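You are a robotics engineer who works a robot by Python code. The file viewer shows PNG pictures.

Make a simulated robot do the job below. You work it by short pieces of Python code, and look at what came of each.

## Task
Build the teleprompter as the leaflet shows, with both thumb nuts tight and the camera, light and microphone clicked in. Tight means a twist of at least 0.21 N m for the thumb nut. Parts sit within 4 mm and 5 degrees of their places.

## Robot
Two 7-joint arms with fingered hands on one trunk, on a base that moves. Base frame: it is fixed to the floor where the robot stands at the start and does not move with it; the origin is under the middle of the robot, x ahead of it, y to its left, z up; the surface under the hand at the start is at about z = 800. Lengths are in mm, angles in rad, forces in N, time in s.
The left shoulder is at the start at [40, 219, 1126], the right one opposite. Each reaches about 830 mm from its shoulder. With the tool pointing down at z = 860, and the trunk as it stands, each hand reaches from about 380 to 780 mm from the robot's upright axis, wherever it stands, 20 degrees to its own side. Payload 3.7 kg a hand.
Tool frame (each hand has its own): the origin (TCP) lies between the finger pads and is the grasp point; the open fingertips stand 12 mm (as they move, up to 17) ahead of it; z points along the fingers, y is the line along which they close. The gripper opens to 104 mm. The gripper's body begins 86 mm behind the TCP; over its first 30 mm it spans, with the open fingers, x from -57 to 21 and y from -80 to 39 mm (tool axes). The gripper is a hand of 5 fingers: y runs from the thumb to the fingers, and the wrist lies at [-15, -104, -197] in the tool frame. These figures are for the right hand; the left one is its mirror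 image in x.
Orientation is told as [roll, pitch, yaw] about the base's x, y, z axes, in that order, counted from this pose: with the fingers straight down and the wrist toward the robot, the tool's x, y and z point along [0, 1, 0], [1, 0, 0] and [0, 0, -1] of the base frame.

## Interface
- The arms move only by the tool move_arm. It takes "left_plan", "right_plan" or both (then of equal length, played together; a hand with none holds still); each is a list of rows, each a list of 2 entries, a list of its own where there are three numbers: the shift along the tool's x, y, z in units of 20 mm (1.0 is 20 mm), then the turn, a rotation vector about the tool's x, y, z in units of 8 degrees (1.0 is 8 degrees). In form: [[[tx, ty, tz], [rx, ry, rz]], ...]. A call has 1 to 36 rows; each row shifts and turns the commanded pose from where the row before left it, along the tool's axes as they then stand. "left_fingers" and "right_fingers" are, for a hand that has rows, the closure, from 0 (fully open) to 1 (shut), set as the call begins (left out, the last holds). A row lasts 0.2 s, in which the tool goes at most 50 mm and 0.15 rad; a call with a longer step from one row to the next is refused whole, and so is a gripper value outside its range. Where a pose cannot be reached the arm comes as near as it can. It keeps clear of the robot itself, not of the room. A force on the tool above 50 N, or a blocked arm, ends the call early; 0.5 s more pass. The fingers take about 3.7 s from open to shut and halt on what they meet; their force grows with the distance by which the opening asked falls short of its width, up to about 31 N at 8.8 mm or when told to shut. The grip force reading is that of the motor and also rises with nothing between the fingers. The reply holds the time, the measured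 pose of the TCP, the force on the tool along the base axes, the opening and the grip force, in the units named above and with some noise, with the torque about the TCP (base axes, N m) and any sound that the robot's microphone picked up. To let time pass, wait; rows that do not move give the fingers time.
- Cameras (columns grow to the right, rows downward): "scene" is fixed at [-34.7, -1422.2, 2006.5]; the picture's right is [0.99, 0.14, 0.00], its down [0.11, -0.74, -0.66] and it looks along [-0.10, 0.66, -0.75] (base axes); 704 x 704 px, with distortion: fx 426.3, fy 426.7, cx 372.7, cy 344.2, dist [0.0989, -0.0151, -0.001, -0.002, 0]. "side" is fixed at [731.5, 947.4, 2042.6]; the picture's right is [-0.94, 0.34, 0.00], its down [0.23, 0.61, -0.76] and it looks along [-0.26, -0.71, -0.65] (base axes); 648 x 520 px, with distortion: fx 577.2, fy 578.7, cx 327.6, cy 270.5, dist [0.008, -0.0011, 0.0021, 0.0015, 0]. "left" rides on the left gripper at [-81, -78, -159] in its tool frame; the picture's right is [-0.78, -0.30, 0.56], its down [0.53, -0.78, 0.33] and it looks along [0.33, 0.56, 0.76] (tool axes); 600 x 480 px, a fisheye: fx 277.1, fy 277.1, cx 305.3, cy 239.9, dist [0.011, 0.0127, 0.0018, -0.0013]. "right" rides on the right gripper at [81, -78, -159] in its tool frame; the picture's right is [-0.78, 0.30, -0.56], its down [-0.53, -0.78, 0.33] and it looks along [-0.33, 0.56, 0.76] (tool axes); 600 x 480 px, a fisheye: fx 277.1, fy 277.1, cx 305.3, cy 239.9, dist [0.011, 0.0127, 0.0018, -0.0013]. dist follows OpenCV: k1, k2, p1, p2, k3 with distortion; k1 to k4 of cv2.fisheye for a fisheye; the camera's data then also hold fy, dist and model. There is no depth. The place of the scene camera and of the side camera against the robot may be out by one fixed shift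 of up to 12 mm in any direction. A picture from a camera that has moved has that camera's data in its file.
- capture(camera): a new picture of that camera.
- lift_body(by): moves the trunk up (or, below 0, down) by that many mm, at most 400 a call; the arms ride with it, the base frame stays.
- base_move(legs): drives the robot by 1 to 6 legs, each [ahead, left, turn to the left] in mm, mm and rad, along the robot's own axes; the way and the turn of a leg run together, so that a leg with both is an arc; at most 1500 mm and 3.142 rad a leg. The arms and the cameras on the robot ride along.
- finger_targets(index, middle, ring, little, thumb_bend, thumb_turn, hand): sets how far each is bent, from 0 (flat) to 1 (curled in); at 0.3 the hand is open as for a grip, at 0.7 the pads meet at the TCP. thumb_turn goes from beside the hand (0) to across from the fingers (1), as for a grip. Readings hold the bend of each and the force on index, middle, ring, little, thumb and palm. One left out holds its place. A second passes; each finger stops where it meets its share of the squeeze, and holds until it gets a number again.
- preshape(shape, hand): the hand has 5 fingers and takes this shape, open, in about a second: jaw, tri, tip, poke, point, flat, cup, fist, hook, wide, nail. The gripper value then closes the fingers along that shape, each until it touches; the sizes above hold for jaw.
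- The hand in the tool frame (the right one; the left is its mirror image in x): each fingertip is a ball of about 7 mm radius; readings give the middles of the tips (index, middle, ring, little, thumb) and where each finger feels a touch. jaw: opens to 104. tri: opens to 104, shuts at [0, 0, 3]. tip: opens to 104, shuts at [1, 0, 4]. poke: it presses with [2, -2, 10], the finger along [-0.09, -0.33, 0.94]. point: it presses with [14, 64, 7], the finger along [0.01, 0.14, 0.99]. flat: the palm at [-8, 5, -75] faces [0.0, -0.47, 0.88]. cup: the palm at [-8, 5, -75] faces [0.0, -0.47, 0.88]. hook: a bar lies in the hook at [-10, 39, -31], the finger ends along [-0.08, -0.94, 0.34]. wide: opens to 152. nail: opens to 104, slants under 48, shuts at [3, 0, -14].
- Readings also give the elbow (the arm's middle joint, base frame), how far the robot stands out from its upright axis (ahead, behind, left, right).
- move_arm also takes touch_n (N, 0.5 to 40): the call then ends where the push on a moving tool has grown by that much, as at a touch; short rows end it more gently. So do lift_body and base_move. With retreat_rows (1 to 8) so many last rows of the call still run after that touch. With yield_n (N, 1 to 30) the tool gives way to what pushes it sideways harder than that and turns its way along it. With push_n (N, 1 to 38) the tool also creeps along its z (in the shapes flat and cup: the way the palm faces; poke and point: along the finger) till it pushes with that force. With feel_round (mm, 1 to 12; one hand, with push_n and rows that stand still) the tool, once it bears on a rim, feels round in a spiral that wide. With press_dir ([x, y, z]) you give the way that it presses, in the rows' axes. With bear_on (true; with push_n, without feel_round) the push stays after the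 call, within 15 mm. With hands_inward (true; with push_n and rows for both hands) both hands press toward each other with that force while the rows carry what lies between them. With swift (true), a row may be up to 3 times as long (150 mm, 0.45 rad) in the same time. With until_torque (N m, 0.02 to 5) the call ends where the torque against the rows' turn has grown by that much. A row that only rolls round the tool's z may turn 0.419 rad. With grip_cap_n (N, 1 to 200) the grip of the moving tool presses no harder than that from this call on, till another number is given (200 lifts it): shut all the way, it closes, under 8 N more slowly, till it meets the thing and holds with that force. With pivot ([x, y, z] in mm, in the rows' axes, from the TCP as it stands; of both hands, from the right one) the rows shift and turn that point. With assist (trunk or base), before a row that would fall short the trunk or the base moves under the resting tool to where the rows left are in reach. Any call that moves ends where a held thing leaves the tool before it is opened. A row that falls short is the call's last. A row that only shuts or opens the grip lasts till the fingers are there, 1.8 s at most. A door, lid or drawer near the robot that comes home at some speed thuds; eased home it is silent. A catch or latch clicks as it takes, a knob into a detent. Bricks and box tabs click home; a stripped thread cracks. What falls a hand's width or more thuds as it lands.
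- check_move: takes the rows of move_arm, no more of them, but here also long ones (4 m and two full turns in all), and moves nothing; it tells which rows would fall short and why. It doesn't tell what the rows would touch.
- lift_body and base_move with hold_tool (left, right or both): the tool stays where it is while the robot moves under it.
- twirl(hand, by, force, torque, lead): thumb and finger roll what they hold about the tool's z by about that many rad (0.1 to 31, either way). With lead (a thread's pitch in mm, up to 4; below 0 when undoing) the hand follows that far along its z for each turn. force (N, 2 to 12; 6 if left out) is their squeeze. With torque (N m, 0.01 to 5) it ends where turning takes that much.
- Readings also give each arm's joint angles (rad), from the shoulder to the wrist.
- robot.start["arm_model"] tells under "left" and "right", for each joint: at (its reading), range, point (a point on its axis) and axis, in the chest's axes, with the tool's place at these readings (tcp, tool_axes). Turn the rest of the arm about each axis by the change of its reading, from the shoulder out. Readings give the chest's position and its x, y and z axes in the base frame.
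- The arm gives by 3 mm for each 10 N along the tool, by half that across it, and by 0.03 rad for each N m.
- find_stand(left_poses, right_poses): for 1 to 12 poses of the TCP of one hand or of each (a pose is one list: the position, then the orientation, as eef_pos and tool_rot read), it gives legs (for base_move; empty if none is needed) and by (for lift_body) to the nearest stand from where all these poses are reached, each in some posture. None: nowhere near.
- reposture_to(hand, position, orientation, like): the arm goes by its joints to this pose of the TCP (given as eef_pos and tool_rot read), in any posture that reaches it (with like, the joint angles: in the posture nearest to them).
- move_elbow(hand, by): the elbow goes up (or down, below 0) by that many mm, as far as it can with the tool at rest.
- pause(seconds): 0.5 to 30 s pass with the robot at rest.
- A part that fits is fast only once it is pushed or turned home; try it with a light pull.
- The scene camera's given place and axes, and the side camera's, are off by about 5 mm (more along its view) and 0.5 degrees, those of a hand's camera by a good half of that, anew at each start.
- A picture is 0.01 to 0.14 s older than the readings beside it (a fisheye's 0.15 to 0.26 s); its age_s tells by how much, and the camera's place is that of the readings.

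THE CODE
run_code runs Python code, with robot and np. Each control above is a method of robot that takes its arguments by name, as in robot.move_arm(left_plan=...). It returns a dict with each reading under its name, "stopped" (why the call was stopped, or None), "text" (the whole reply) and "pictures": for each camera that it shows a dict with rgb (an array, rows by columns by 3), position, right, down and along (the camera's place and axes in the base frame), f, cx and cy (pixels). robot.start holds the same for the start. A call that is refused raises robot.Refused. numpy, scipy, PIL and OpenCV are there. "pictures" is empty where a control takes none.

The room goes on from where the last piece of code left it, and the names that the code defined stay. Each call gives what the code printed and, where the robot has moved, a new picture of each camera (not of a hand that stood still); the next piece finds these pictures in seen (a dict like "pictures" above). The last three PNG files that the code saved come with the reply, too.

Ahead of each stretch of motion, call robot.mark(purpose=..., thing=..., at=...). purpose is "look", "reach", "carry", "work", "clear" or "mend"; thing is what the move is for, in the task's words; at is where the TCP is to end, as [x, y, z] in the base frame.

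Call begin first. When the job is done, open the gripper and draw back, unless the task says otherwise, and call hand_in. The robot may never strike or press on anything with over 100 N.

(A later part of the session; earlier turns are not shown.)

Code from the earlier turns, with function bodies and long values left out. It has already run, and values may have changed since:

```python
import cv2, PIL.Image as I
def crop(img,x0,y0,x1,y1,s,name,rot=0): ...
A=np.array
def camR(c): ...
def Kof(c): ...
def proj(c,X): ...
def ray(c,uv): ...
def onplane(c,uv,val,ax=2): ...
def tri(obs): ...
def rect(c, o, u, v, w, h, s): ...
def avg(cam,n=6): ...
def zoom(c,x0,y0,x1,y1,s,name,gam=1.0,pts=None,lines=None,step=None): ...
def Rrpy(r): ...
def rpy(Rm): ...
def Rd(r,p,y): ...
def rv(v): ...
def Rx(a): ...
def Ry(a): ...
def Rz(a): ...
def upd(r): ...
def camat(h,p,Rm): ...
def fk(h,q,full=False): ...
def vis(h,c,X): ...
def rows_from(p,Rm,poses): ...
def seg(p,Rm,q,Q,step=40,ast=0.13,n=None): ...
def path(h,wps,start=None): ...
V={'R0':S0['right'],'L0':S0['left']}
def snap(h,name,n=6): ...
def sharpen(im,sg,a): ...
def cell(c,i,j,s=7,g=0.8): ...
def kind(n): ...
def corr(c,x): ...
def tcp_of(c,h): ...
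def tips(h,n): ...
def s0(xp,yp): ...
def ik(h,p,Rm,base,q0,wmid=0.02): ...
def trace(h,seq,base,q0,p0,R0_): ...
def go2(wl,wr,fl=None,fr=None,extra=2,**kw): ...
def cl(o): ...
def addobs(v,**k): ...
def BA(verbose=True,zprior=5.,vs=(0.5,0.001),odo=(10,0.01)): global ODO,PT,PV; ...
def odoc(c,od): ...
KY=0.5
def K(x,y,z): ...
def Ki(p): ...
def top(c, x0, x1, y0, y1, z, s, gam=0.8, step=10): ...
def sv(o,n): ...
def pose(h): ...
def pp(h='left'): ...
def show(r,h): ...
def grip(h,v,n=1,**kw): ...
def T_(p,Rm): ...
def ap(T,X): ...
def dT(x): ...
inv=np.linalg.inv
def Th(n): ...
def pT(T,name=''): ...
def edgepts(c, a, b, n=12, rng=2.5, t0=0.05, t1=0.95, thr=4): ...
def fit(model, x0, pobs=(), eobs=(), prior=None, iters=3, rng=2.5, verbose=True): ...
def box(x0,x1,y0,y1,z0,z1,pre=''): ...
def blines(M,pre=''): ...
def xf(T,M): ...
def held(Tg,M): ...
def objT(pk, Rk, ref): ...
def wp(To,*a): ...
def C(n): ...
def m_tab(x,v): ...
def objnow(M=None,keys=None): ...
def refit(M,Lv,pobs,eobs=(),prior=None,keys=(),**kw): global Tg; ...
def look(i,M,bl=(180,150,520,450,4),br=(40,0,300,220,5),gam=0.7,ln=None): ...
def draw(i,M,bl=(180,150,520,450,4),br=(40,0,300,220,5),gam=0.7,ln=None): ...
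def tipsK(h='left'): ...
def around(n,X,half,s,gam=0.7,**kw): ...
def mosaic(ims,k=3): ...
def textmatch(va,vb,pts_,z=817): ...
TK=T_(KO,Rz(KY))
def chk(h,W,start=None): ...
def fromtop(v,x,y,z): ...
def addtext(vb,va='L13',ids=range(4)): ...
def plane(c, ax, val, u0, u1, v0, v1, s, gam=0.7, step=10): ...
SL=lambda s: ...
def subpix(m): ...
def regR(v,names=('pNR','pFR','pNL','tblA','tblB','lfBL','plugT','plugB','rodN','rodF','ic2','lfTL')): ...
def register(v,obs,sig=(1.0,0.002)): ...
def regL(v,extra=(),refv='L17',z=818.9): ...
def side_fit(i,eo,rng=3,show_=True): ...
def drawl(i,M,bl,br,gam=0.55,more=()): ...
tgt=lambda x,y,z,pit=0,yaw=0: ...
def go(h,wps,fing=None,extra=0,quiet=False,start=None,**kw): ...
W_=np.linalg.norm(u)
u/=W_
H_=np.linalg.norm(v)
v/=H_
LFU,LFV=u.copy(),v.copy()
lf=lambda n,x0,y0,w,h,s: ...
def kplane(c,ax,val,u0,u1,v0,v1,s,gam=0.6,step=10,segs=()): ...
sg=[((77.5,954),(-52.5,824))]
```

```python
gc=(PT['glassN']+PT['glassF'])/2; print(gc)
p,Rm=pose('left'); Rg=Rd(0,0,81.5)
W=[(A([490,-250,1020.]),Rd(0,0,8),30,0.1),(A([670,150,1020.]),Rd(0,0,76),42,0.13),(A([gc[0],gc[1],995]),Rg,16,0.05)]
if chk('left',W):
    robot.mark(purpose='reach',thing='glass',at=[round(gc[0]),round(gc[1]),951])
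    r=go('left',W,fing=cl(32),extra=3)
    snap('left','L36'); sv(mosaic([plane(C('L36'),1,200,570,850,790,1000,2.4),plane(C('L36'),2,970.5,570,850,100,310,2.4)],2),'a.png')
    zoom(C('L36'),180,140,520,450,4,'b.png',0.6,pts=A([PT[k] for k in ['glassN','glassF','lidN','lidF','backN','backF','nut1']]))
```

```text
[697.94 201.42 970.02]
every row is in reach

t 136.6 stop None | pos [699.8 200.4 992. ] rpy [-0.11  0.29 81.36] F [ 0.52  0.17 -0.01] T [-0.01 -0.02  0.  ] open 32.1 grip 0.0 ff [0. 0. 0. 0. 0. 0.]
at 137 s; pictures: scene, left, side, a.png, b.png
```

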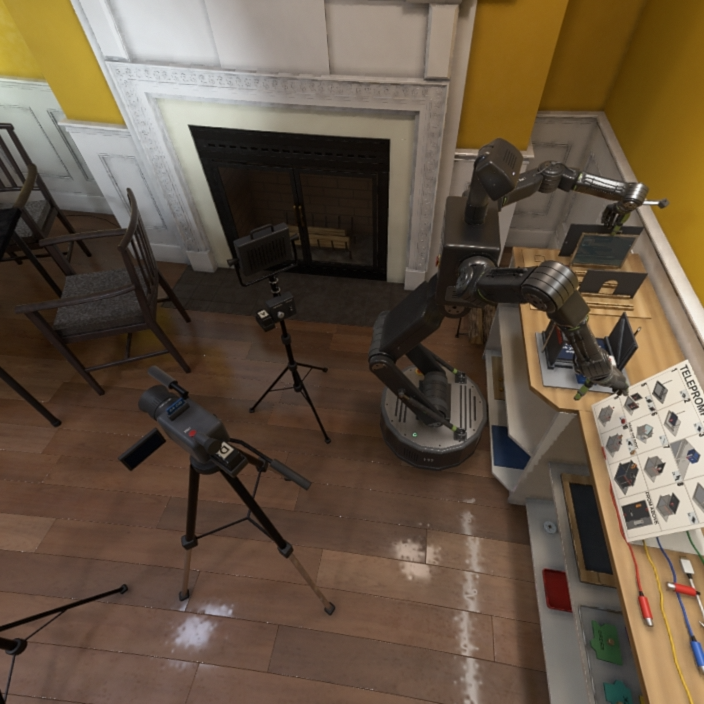

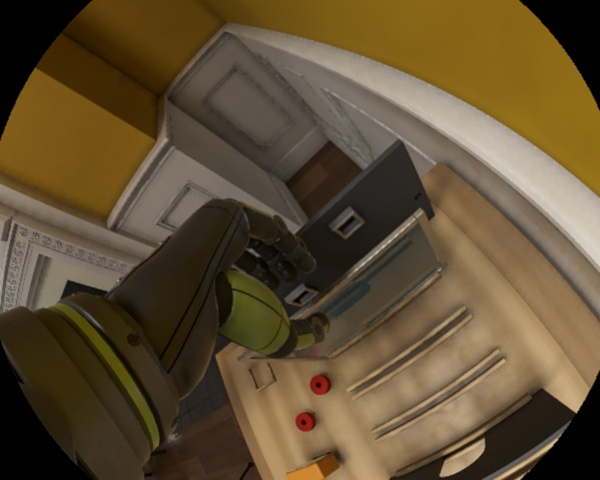

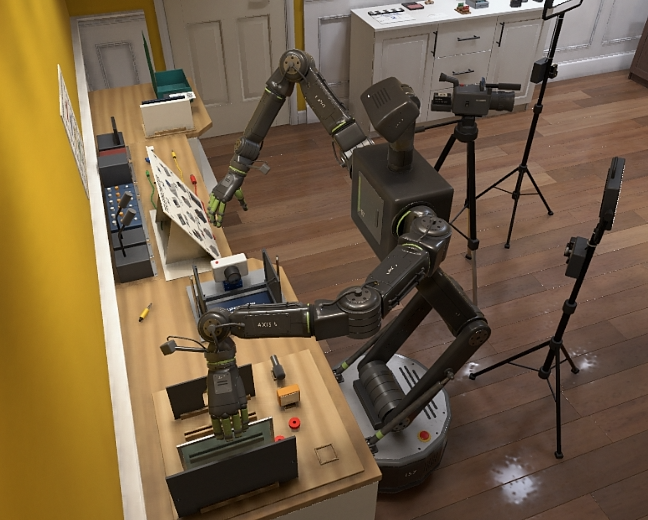

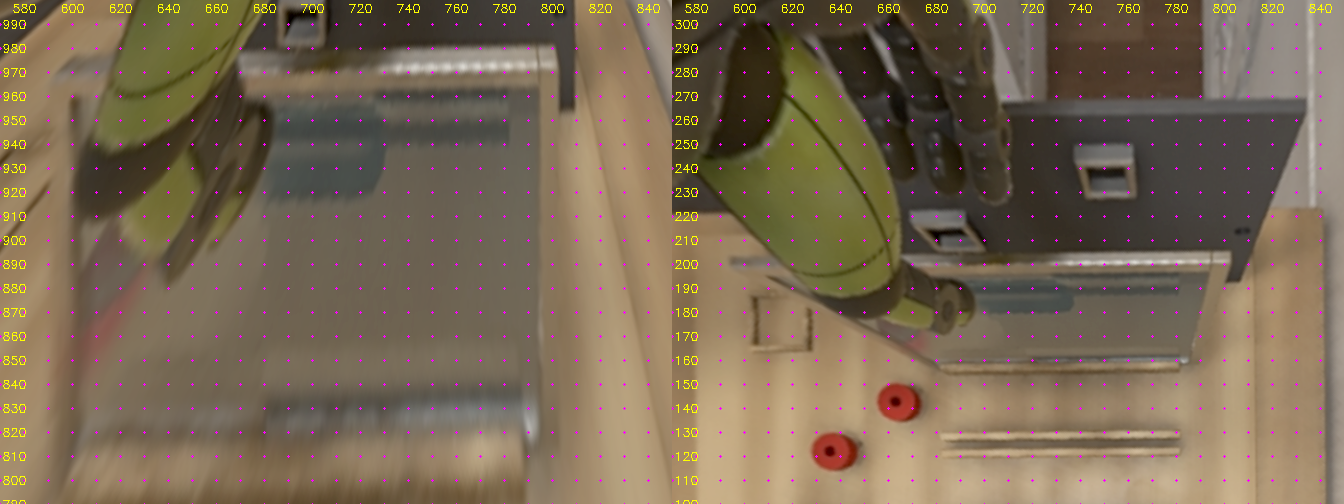

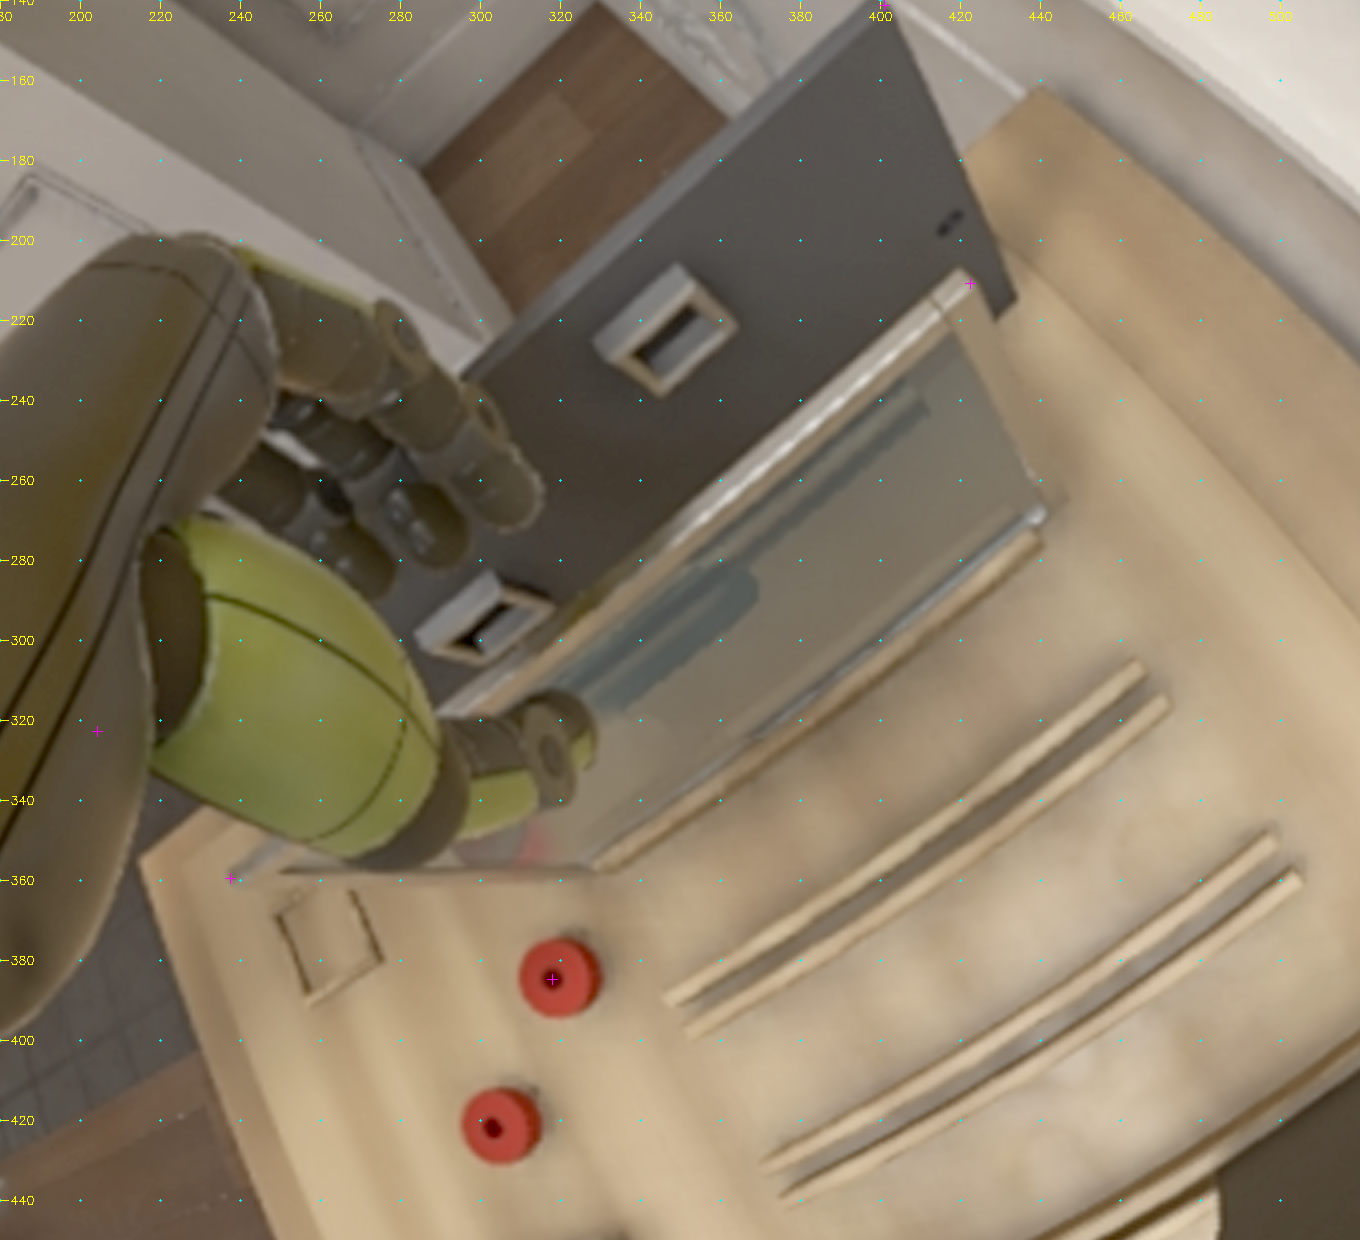

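```python
r=go('left',[(A([698.5,202,951]),Rg,9,0.05)],extra=2,start='L36')
snap('left','L37')
r=grip('left',1.0,3)
snap('left','L38'); V['SD3']=avg('side')
sv(mosaic([zoom(C(n),140,120,480,420,3.6,None,0.6) for n in ['L38']],1),'a.png')
```

```text
t 138.1 stop None | pos [696.8 203.7 949.7] rpy [-0.11  0.29 81.36] F [-0.09  0.37  0.19] T [-0.03 -0.01  0.01] open 32.1 grip 0.1 ff [0.  0.1 0.  0.  0.  0. ]
t 140.8 stop None | pos [697.2 203.7 949.6] rpy [-0.11  0.17 81.25] F [-0.13  0.34  0.05] T [ 0.05 -0.03 -0.09] open 0.2 grip 30.8 ff [16.4  7.3  4.2  0.1 27.5  0. ]
    left_touch: [[-7.0, 3.2, 4.3], [11.0, -0.2, 2.5], [27.1, -3.2, 0.1], -, [0.0, -3.2, 1.7]]
at 141 s; pictures: scene, left, side, a.png
```

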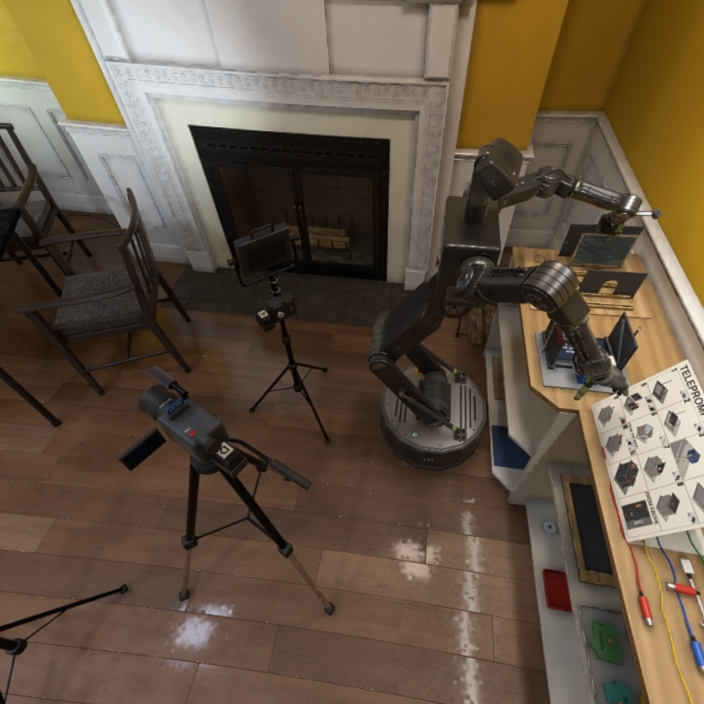

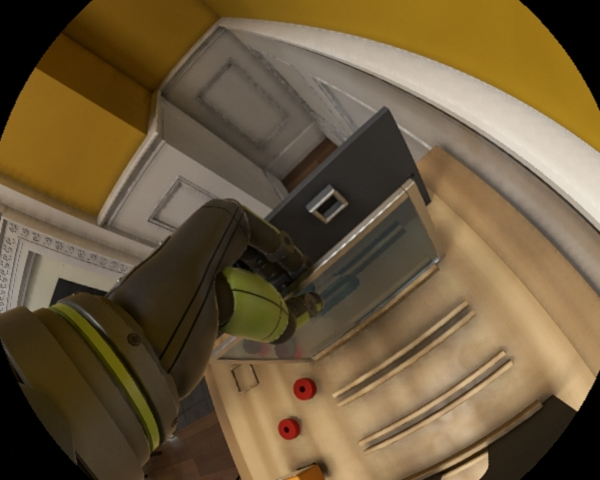

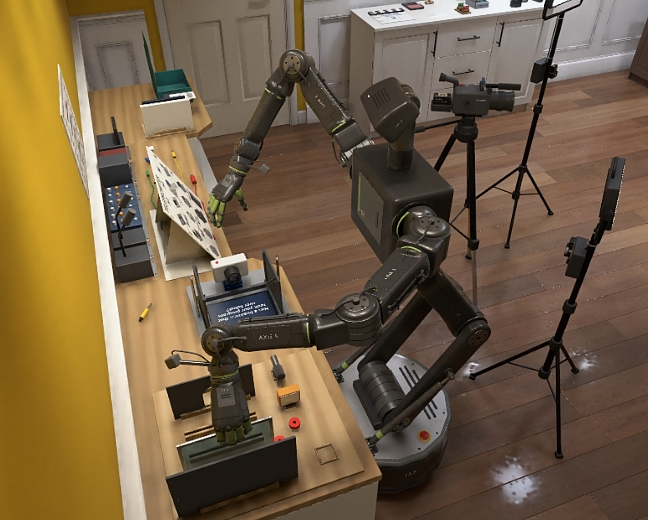

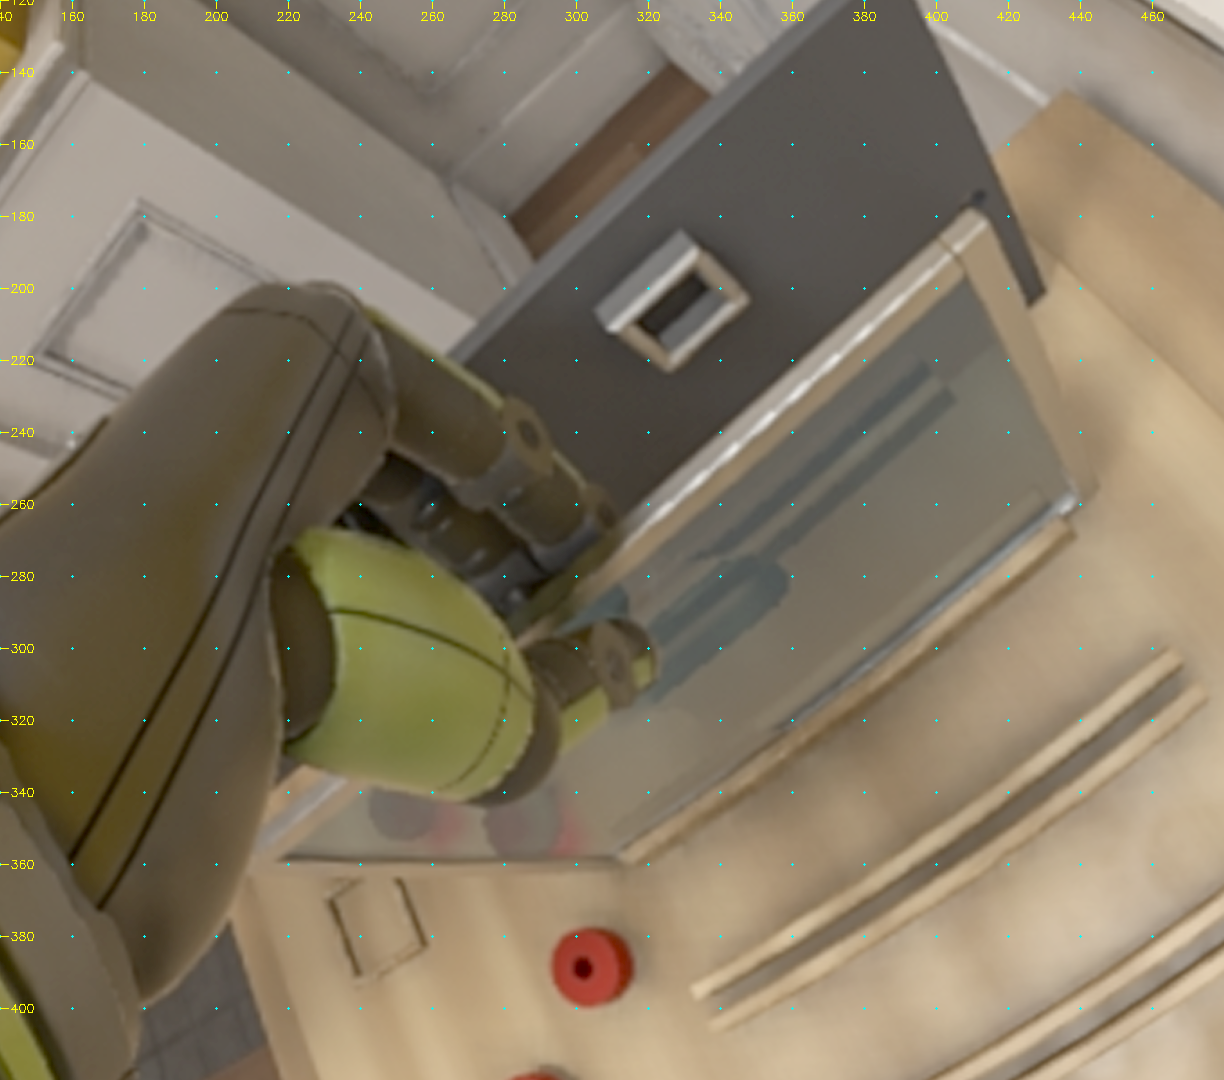

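```python
GL=box(-104,104,-2.5,2.5,-163,0)
Tg=inv(Th('L38'))@T_(A([698.5,202.3,970.3]),Rz(0.3)); pT(Tg,'in hand')
GM=A([1.2,66.5,944.0])
def tgl(s,n=0,dx=0,tw=0,piv=0,tilt=45):
    Rk=Rx(-45); return objT(GM+Rk@A([dx,n,s]),Rx(-tilt)@Rz(tw)@Ry(piv),[0,0,-163])
p,Rm=Th('L38')[:3,3],Th('L38')[:3,:3]
hov=wp(tgl(38),14,0.05); print(hov[0],np.degrees(rpy(hov[1])))
W=[(p+[0,0,30],Rm,8),(A([685,180,1075.]),Rx(-30)@Rm,18,0.07),(A([575,-70,1095.]),hov[1],28,0.06),hov]
if chk('left',W+[wp(tgl(-172))]):
    robot.mark(purpose='carry',thing='glass',at=wp(tgl(-168))[0].round().tolist())
    r=go('left',W,extra=3,start='L38')
    snap('left','L39'); snap('right','R39'); regR('R39'); V['SD4']=avg('side')
    drawl(39,GL,(180,140,520,450,4),(20,0,320,160,4.4))
```

```text
in hand [ -0.04  -0.21 -20.27] xyz deg [-179.86    0.03  170.84]
[ 553.69 -131.59 1071.68] [-9.05 44.41 77.63]
every row is in reach

t 147.5 stop None | pos [ 555.4 -132.5 1071.1] rpy [-9.45 44.35 77.92] F [-0.01  0.   -1.14] T [ 0.06  0.   -0.01] open 0.2 grip 31.0 ff [18.5  5.8  3.8  0.  27.3  0. ]
    left_touch: [[-6.1, 2.5, 3.2], [9.9, -0.3, 3.1], [27.5, -3.8, 0.9], -, [0.3, -4.2, 2.5]]
reg R39 10 [-0.67 -0.61  1.37] [-0.03 -0.06 -0.03] max res 0.2
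at 148 s; pictures: scene, left, side, a.png, b.png
```

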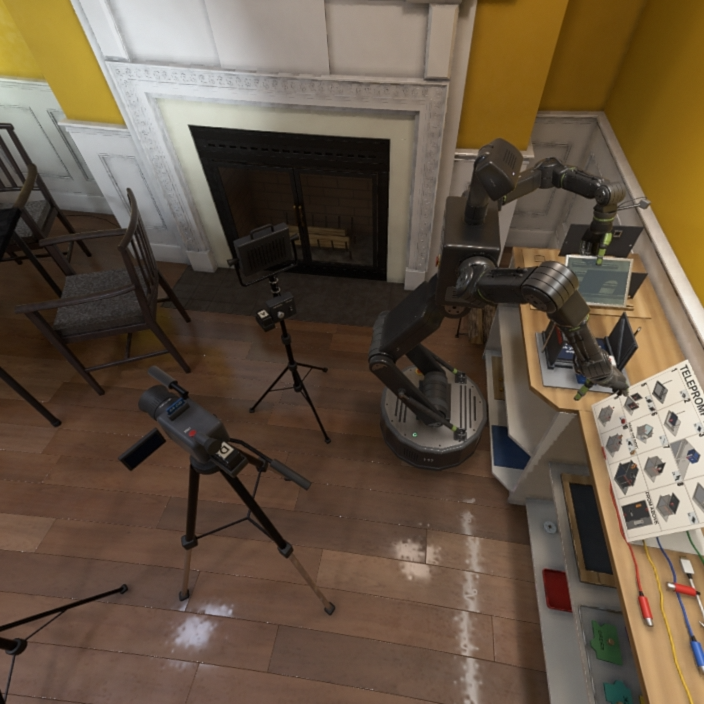

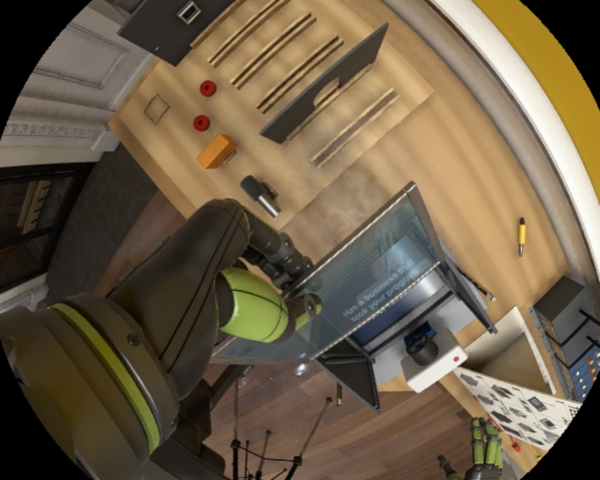

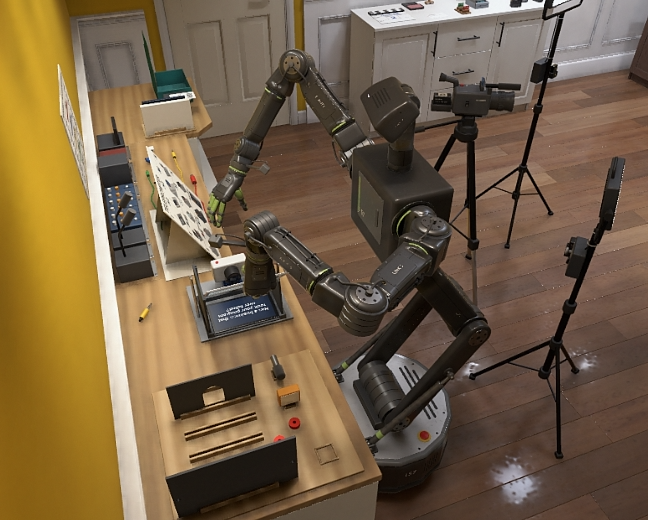

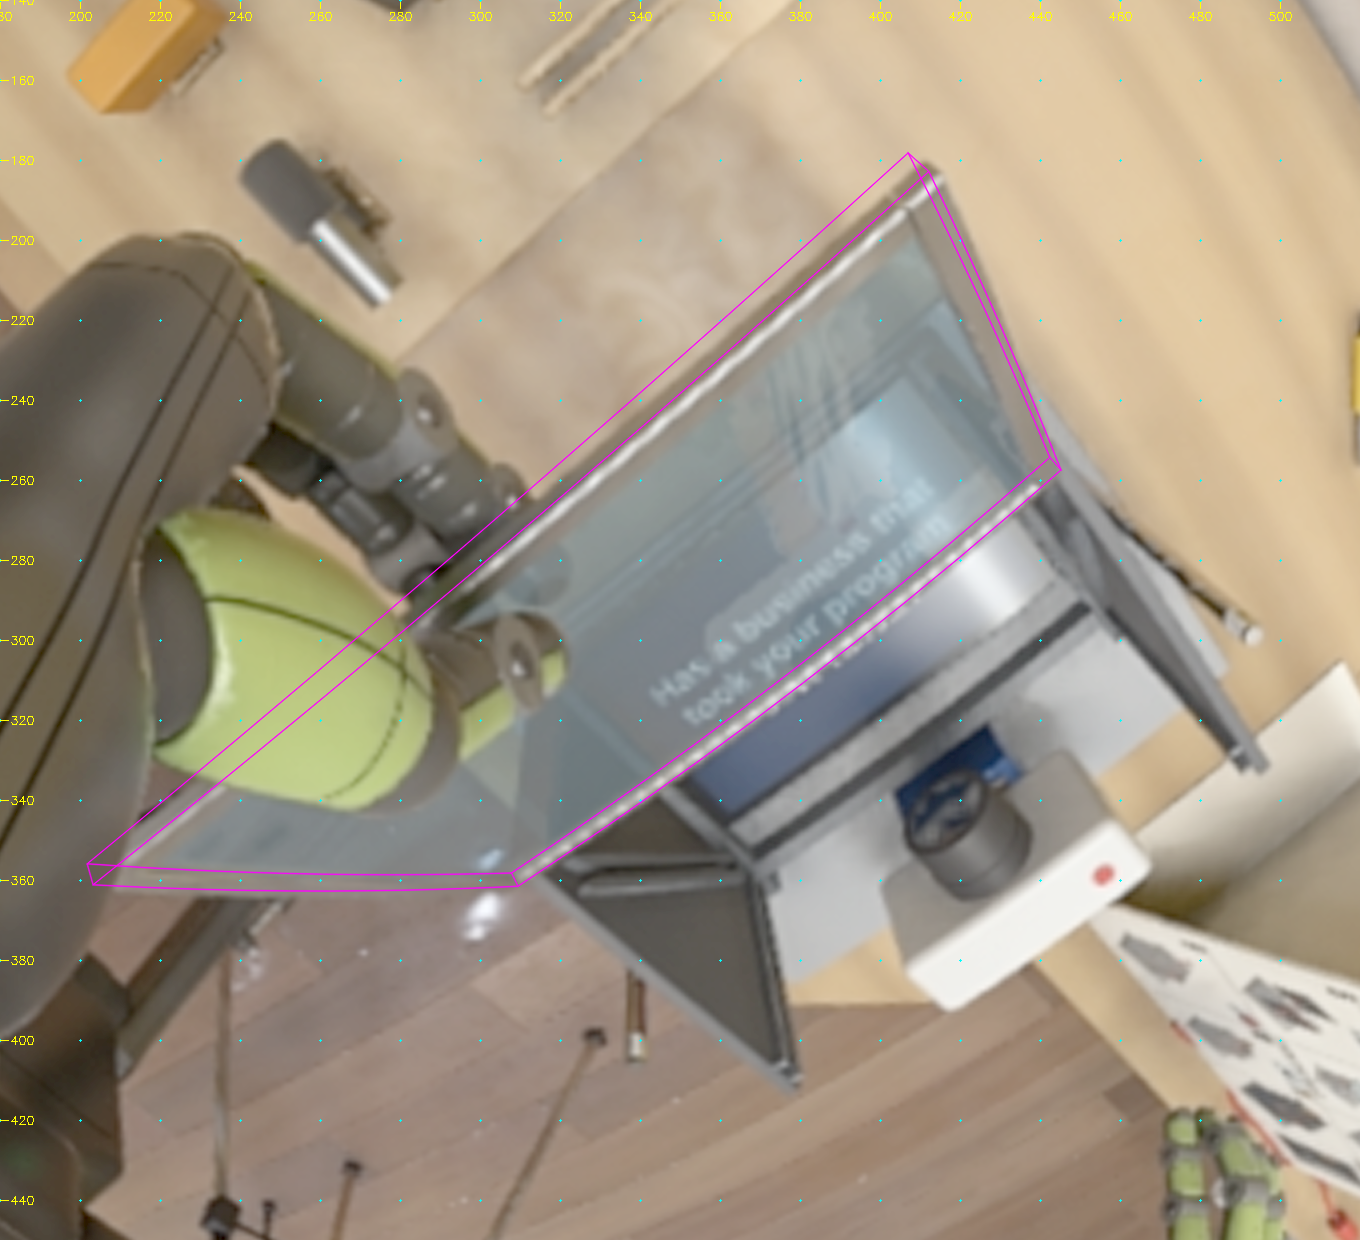

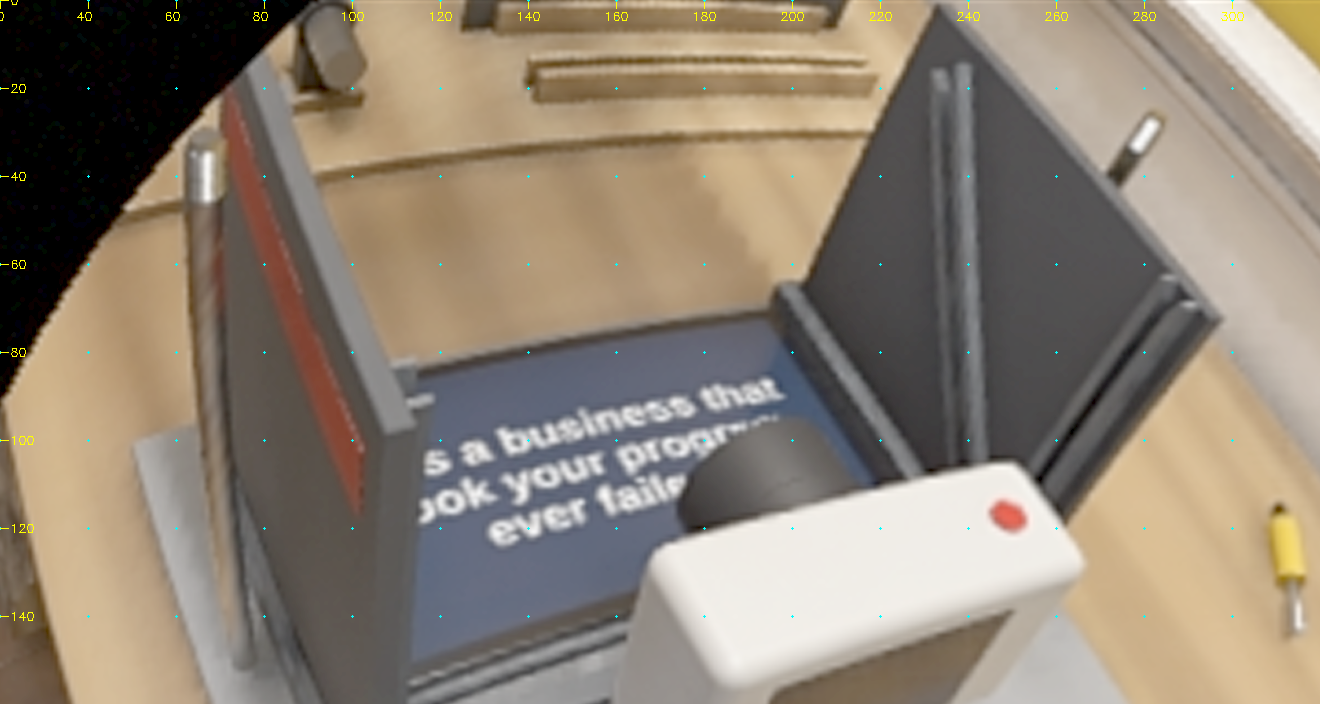

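```python
ks=['rodN','rodF','pFR','cNb','cFb','plugT','plugB','nut1','nut2','backN','backF','trayFR']
sv(mosaic([around('L39',PT[k],11,15,0.6,pts=A([PT[k]]),step=5) for k in ks],4),'a.png')
print({k:proj(C('L39'),PT[k])[0].round(1).tolist() for k in ks})
sv(mosaic([zoom(C('L39'),295,335,345,385,13,None,0.5),zoom(C('L39'),420,240,470,290,13,None,0.5),zoom(C('L39'),350,375,400,425,13,None,0.5),zoom(C('L39'),460,295,510,345,13,None,0.5)],2),'b.png')
```

```text
{'rodN': [340.1, 406.3], 'rodF': [493.8, 298.2], 'pFR': [487.9, 306.9], 'cNb': [368.1, 367.4], 'cFb': [467.3, 294.0], 'plugT': [520.7, 256.5], 'plugB': [522.8, 218.0], 'nut1': [206.6, 86.7], 'nut2': [199.9, 121.9], 'backN': [259.9, 133.0], 'backF': [388.2, 22.7], 'trayFR': [434.9, 91.2]}
at 148 s; pictures: a.png, b.png
```

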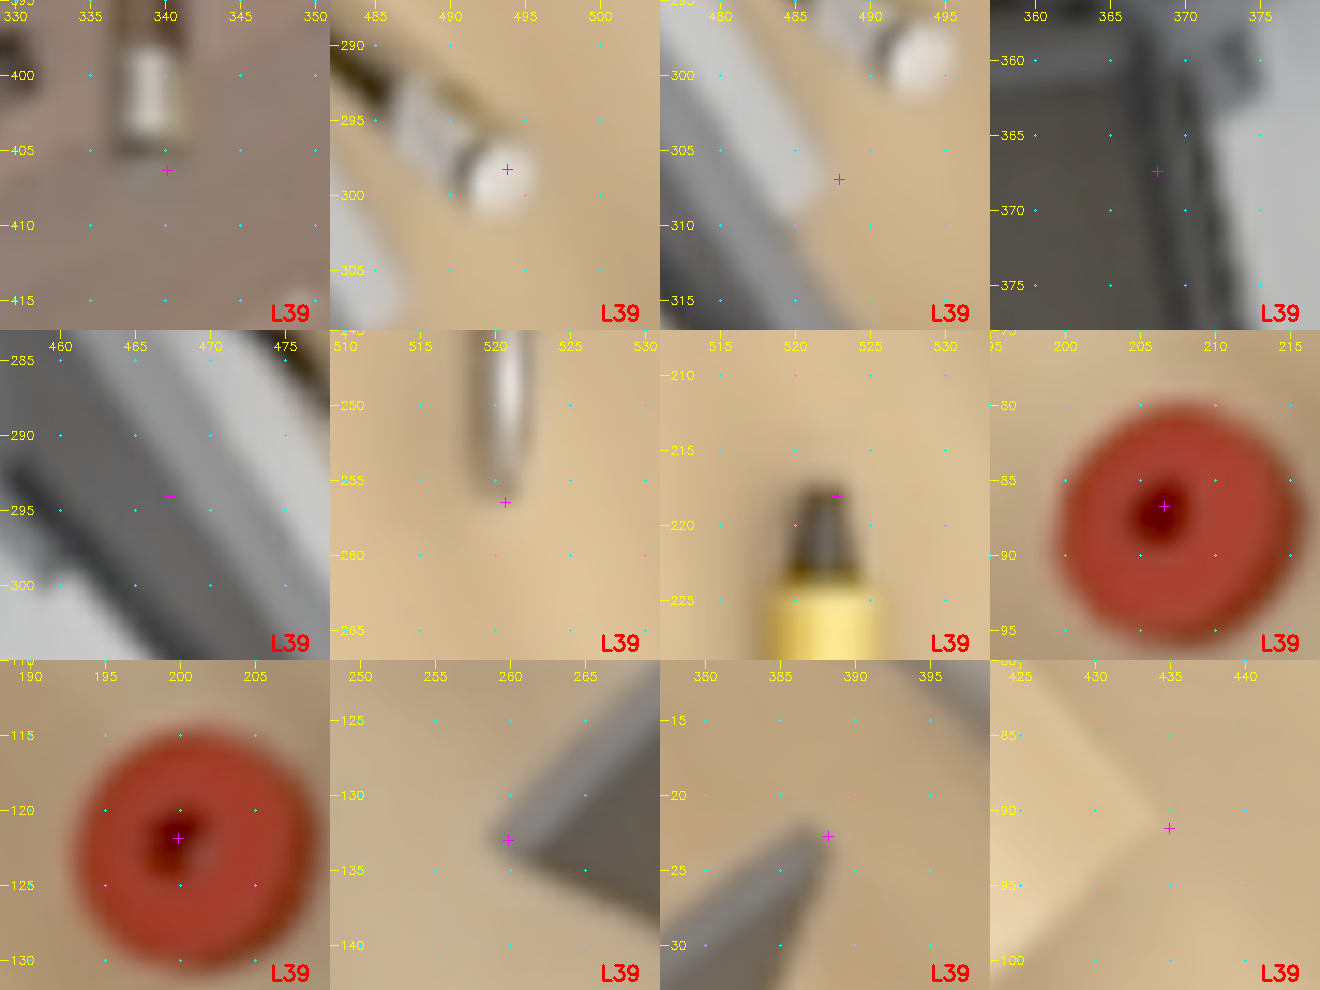

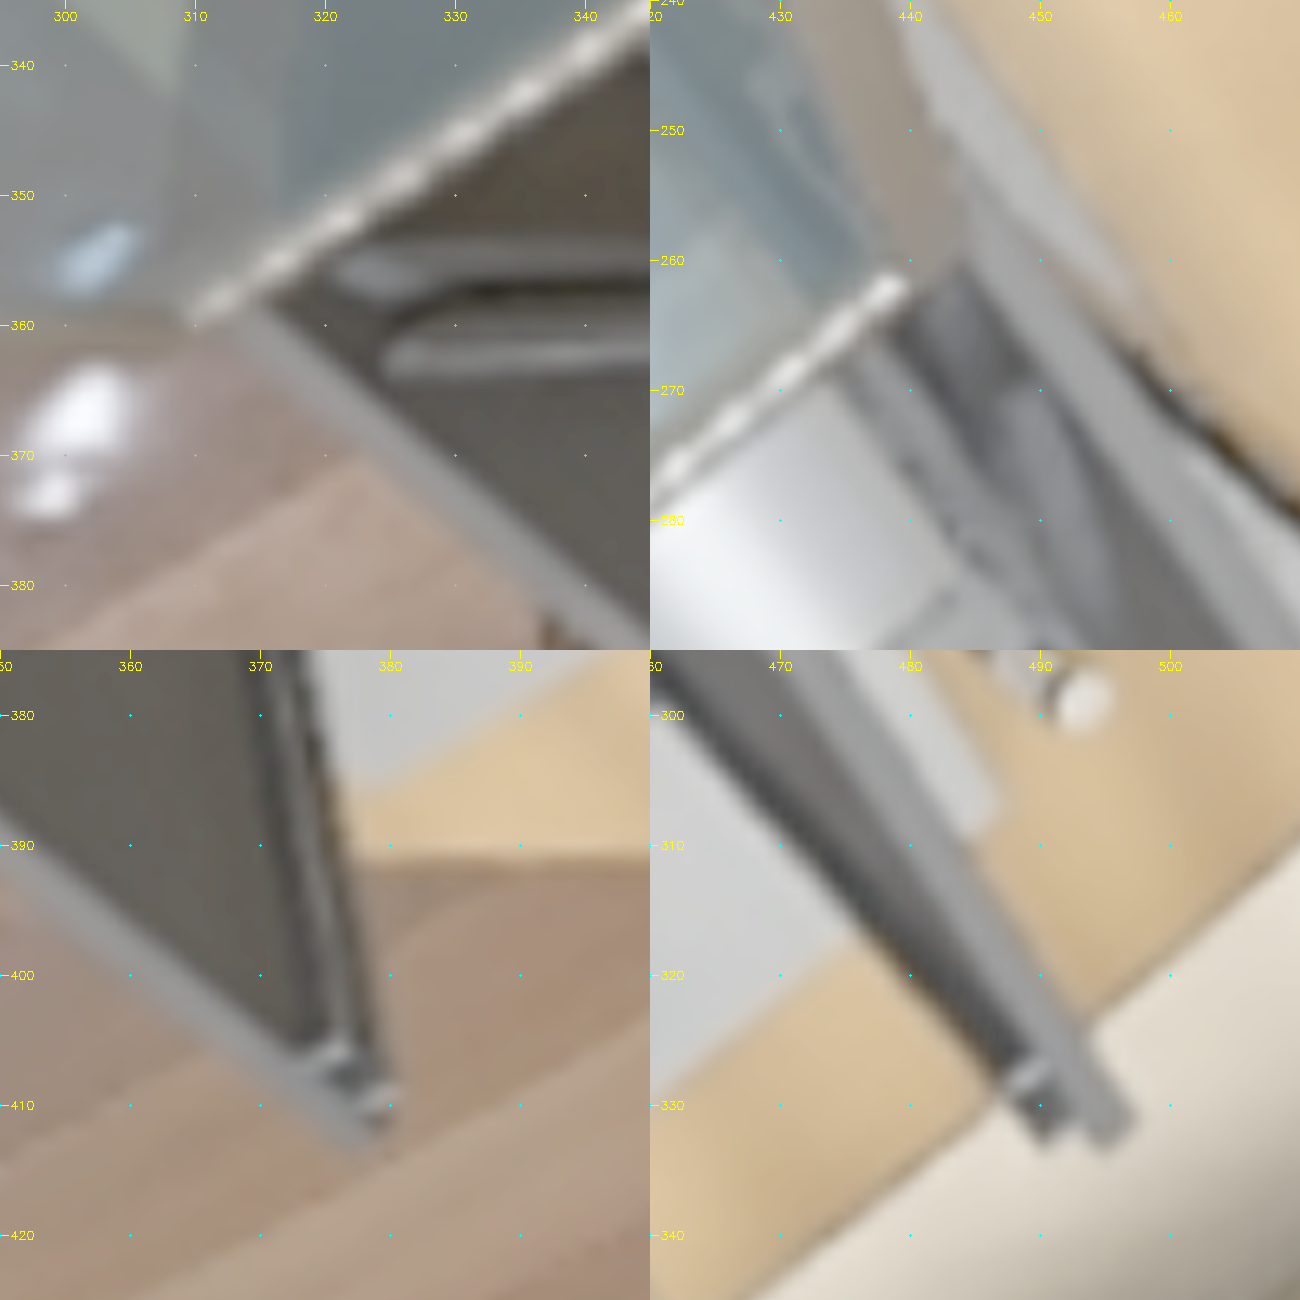

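```python
register('L39',[('rodN',(339,404.3)),('rodF',(493.2,298.9)),('pFR',(487.3,307.5)),('plugT',(520.2,256.3)),('plugB',(521.8,217.6)),('nut1',(206.3,87.2)),('nut2',(199.7,122.3)),('backN',(259.3,133.3)),('backF',(387.6,22.5)),('trayFR',(434.4,91))],sig=(1.5,0.002))
for nm,a,b in [('red top back inner',(114.6,96.6),(379.8,411.8)),('red top back outer',(107.3,98.5),(378,414.3)),('green top back inner',(295.2,73),(494.5,333.8)),('green top back outer',(298,72.8),(497.6,331))]:
    X,e=tri([(C('R39'),a),(C('L39'),b)]); print(nm,Ki(X).round(1),e)
sv(mosaic([kplane(C('L39'),2,953.5,-130,-80,-85,100,5,0.6),kplane(C('R39'),2,953.5,-130,-80,-85,100,5,0.6),kplane(C('L39'),2,953.5,85,135,-85,100,5,0.6),kplane(C('R39'),2,953.5,85,135,-85,100,5,0.6)],4),'a.png')
sv(mosaic([kplane(C('L39'),0,x,20,100,890,970,8,0.5,segs=sg) for x in (-103,-98)],2),'b.png')
print(Ki(C('L39')['position']))
```

```text
reg L39 10 [ 1.37 -0.29  0.6 ] [-0.04  0.1   0.02] max res 1.6
red top back inner [-101.6  -72.4  954. ] [0.6, 0.3]
red top back outer [-107.4  -74.1  955.2] [0.4, 0.2]
green top back inner [107.8 -72.6 954.3] [0.5, 0.4]
green top back outer [113.7 -72.2 954.2] [0.4, 0.3]
[  74.48  244.38 1254.01]
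at 148 s; pictures: a.png, b.png
```

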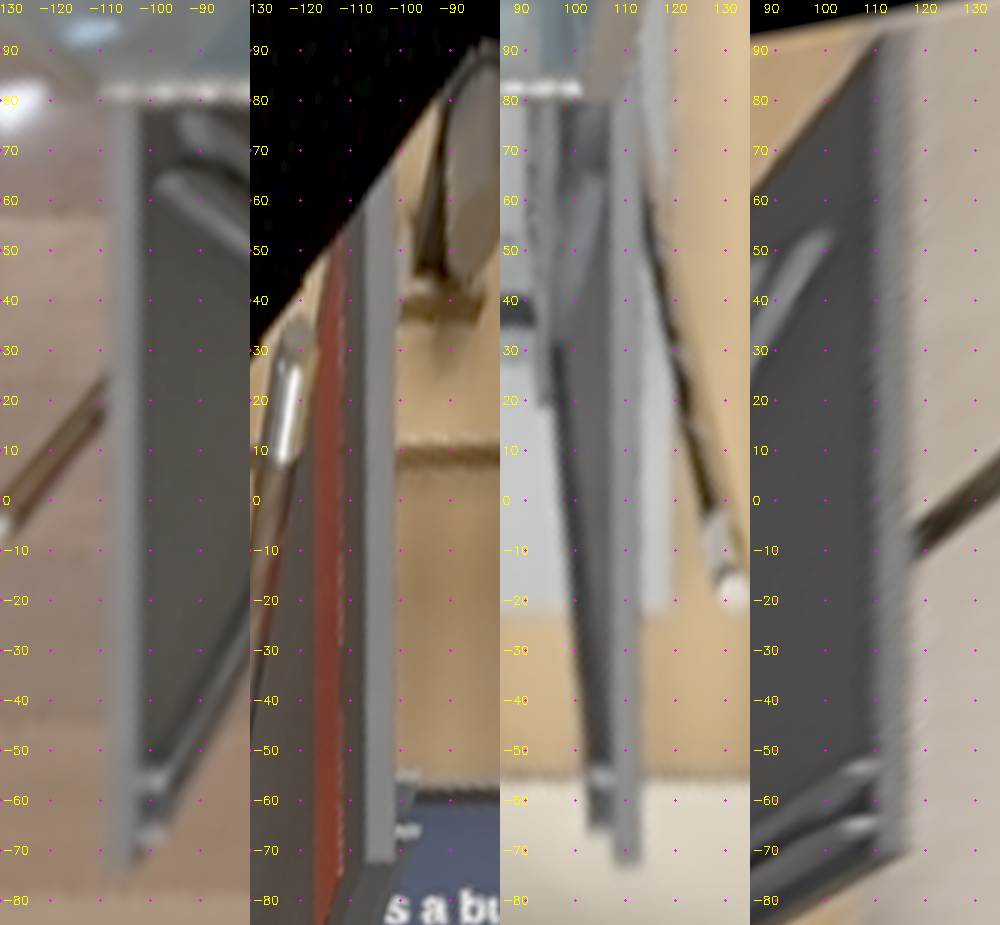

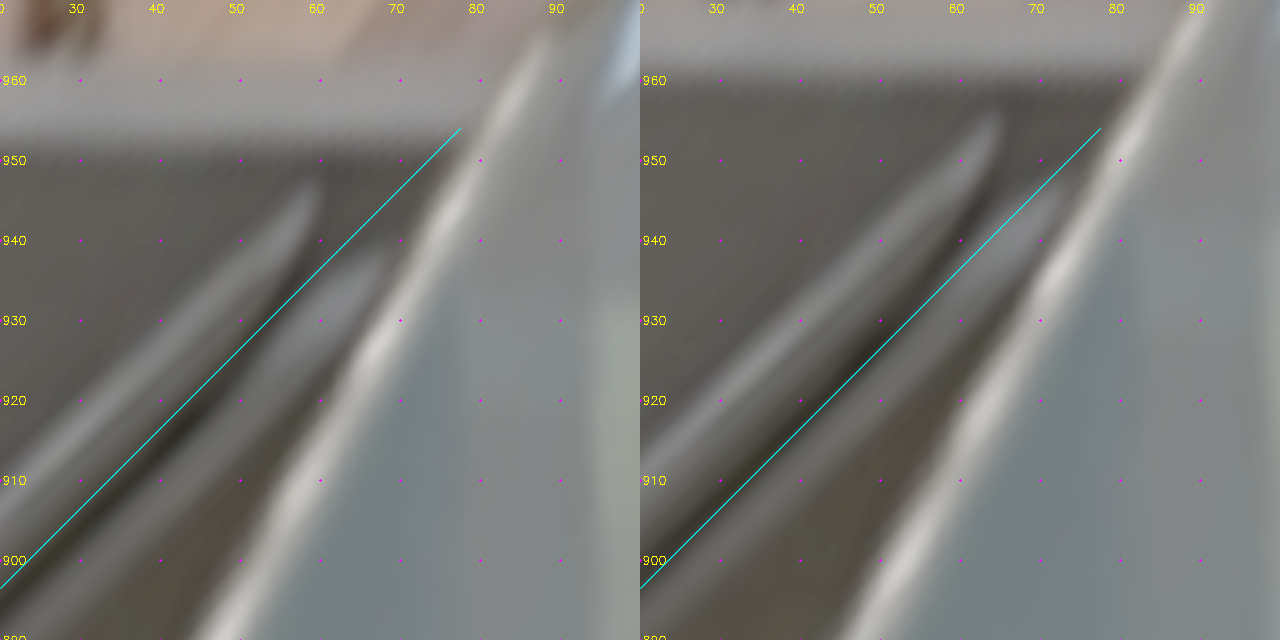

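```python
GM=A([1.2,66.3,945.1])
Tg0=Tg.copy()
def gfit(v,pobs):
    global Tg
    To=Th(v)@Tg
    x=fit(lambda x,v: xf(To@dT(x[:6]),box(-x[6]/2,x[6]/2,-2.5,2.5,-x[7],0)),[0]*6+[208,163],pobs=pobs,prior=[3,3,3,.1,.1,.1,0.7,1.5]); print(x.round(3))
    return x
po=[('L39','+-+',(416,184.5)),('L39','+++',(411.8,180)),('L39','+--',(444.7,259.3)),('L39','---',(309.5,362.2))]
x=gfit('L39',po)
refit(GL,'L39',po,eobs=[('L39','--+','---',0.1,0.9),('L39','-++','+++',0.65,0.97),('L39','+-+','+--',0.05,0.7)],prior=[3,3,3,.1,.1,.1],keys=['+--','---'],rng=1.5)
Gk=TK@T_(GM,Rx(-45))
def gnow(v):
    T=inv(Gk)@Th(v)@Tg; pT(T,'in groove frame'); print('far',ap(T,A([104,0,-163.])).round(1),'near',ap(T,A([-104,0,-163.])).round(1))
gnow('L39')
def orect(v,T,y,x0,x1,z0,z1,s,gam=0.6):
    im=rect(C(v),ap(T,A([x0,y,z1],float)),T[:3,0],-T[:3,2],x1-x0,z1-z0,s); o=(255*(im/255.)**gam).astype(np.uint8)
    for x in range(int(np.ceil(x0/10)*10),int(x1),10):
        if x%20==0: cv2.putText(o,str(x),(int((x-x0)*s)-12,12),0,0.4,(255,255,0),1)
        for z in range(int(np.ceil(z0/10)*10),int(z1),10): cv2.circle(o,(int((x-x0)*s),int((z1-z)*s)),1,(255,0,255),-1)
    for z in range(int(np.ceil(z0/10)*10),int(z1),10): cv2.putText(o,str(z),(2,int((z1-z)*s)+4),0,0.4,(255,255,0),1)
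    return o
sv(orect('L39',Th('L39')@Tg,-2.5,-120,120,-190,20,5),'a.png')
```

```text
pt res [0.4, 0.5, 0.1, 0.1]
sd [0.564, 1.329, 1.893, 0.007, 0.004, 0.004, 0.754, 1.462]
[  3.26  -1.1   -2.77   0.     0.02   0.01 207.96 163.38]
pt res [0.3, 0.8, 0.6, 1.1]
edges ['L39:10 0.03/0.19', 'L39:12 -0.02/0.15', 'L39:12 -0.01/0.11']
sd [0.34, 0.391, 0.853, 0.003, 0.003, 0.004]
in hand [ -3.02  -2.5  -20.04] xyz deg [-179.79   -0.92  170.57]
kit [   3.65  206.11 1087.37] xyz deg [-44.86   0.63   0.01]
{'+--': [106.4, 89.4, 972.5], '---': [-101.6, 89.3, 974.8]}
in groove frame [  2.45  -1.74 199.46] xyz deg [0.14 0.44 0.46]
far [105.2  -0.5  35.7] near [-102.8   -2.2   37.3]
at 148 s; pictures: a.png
```

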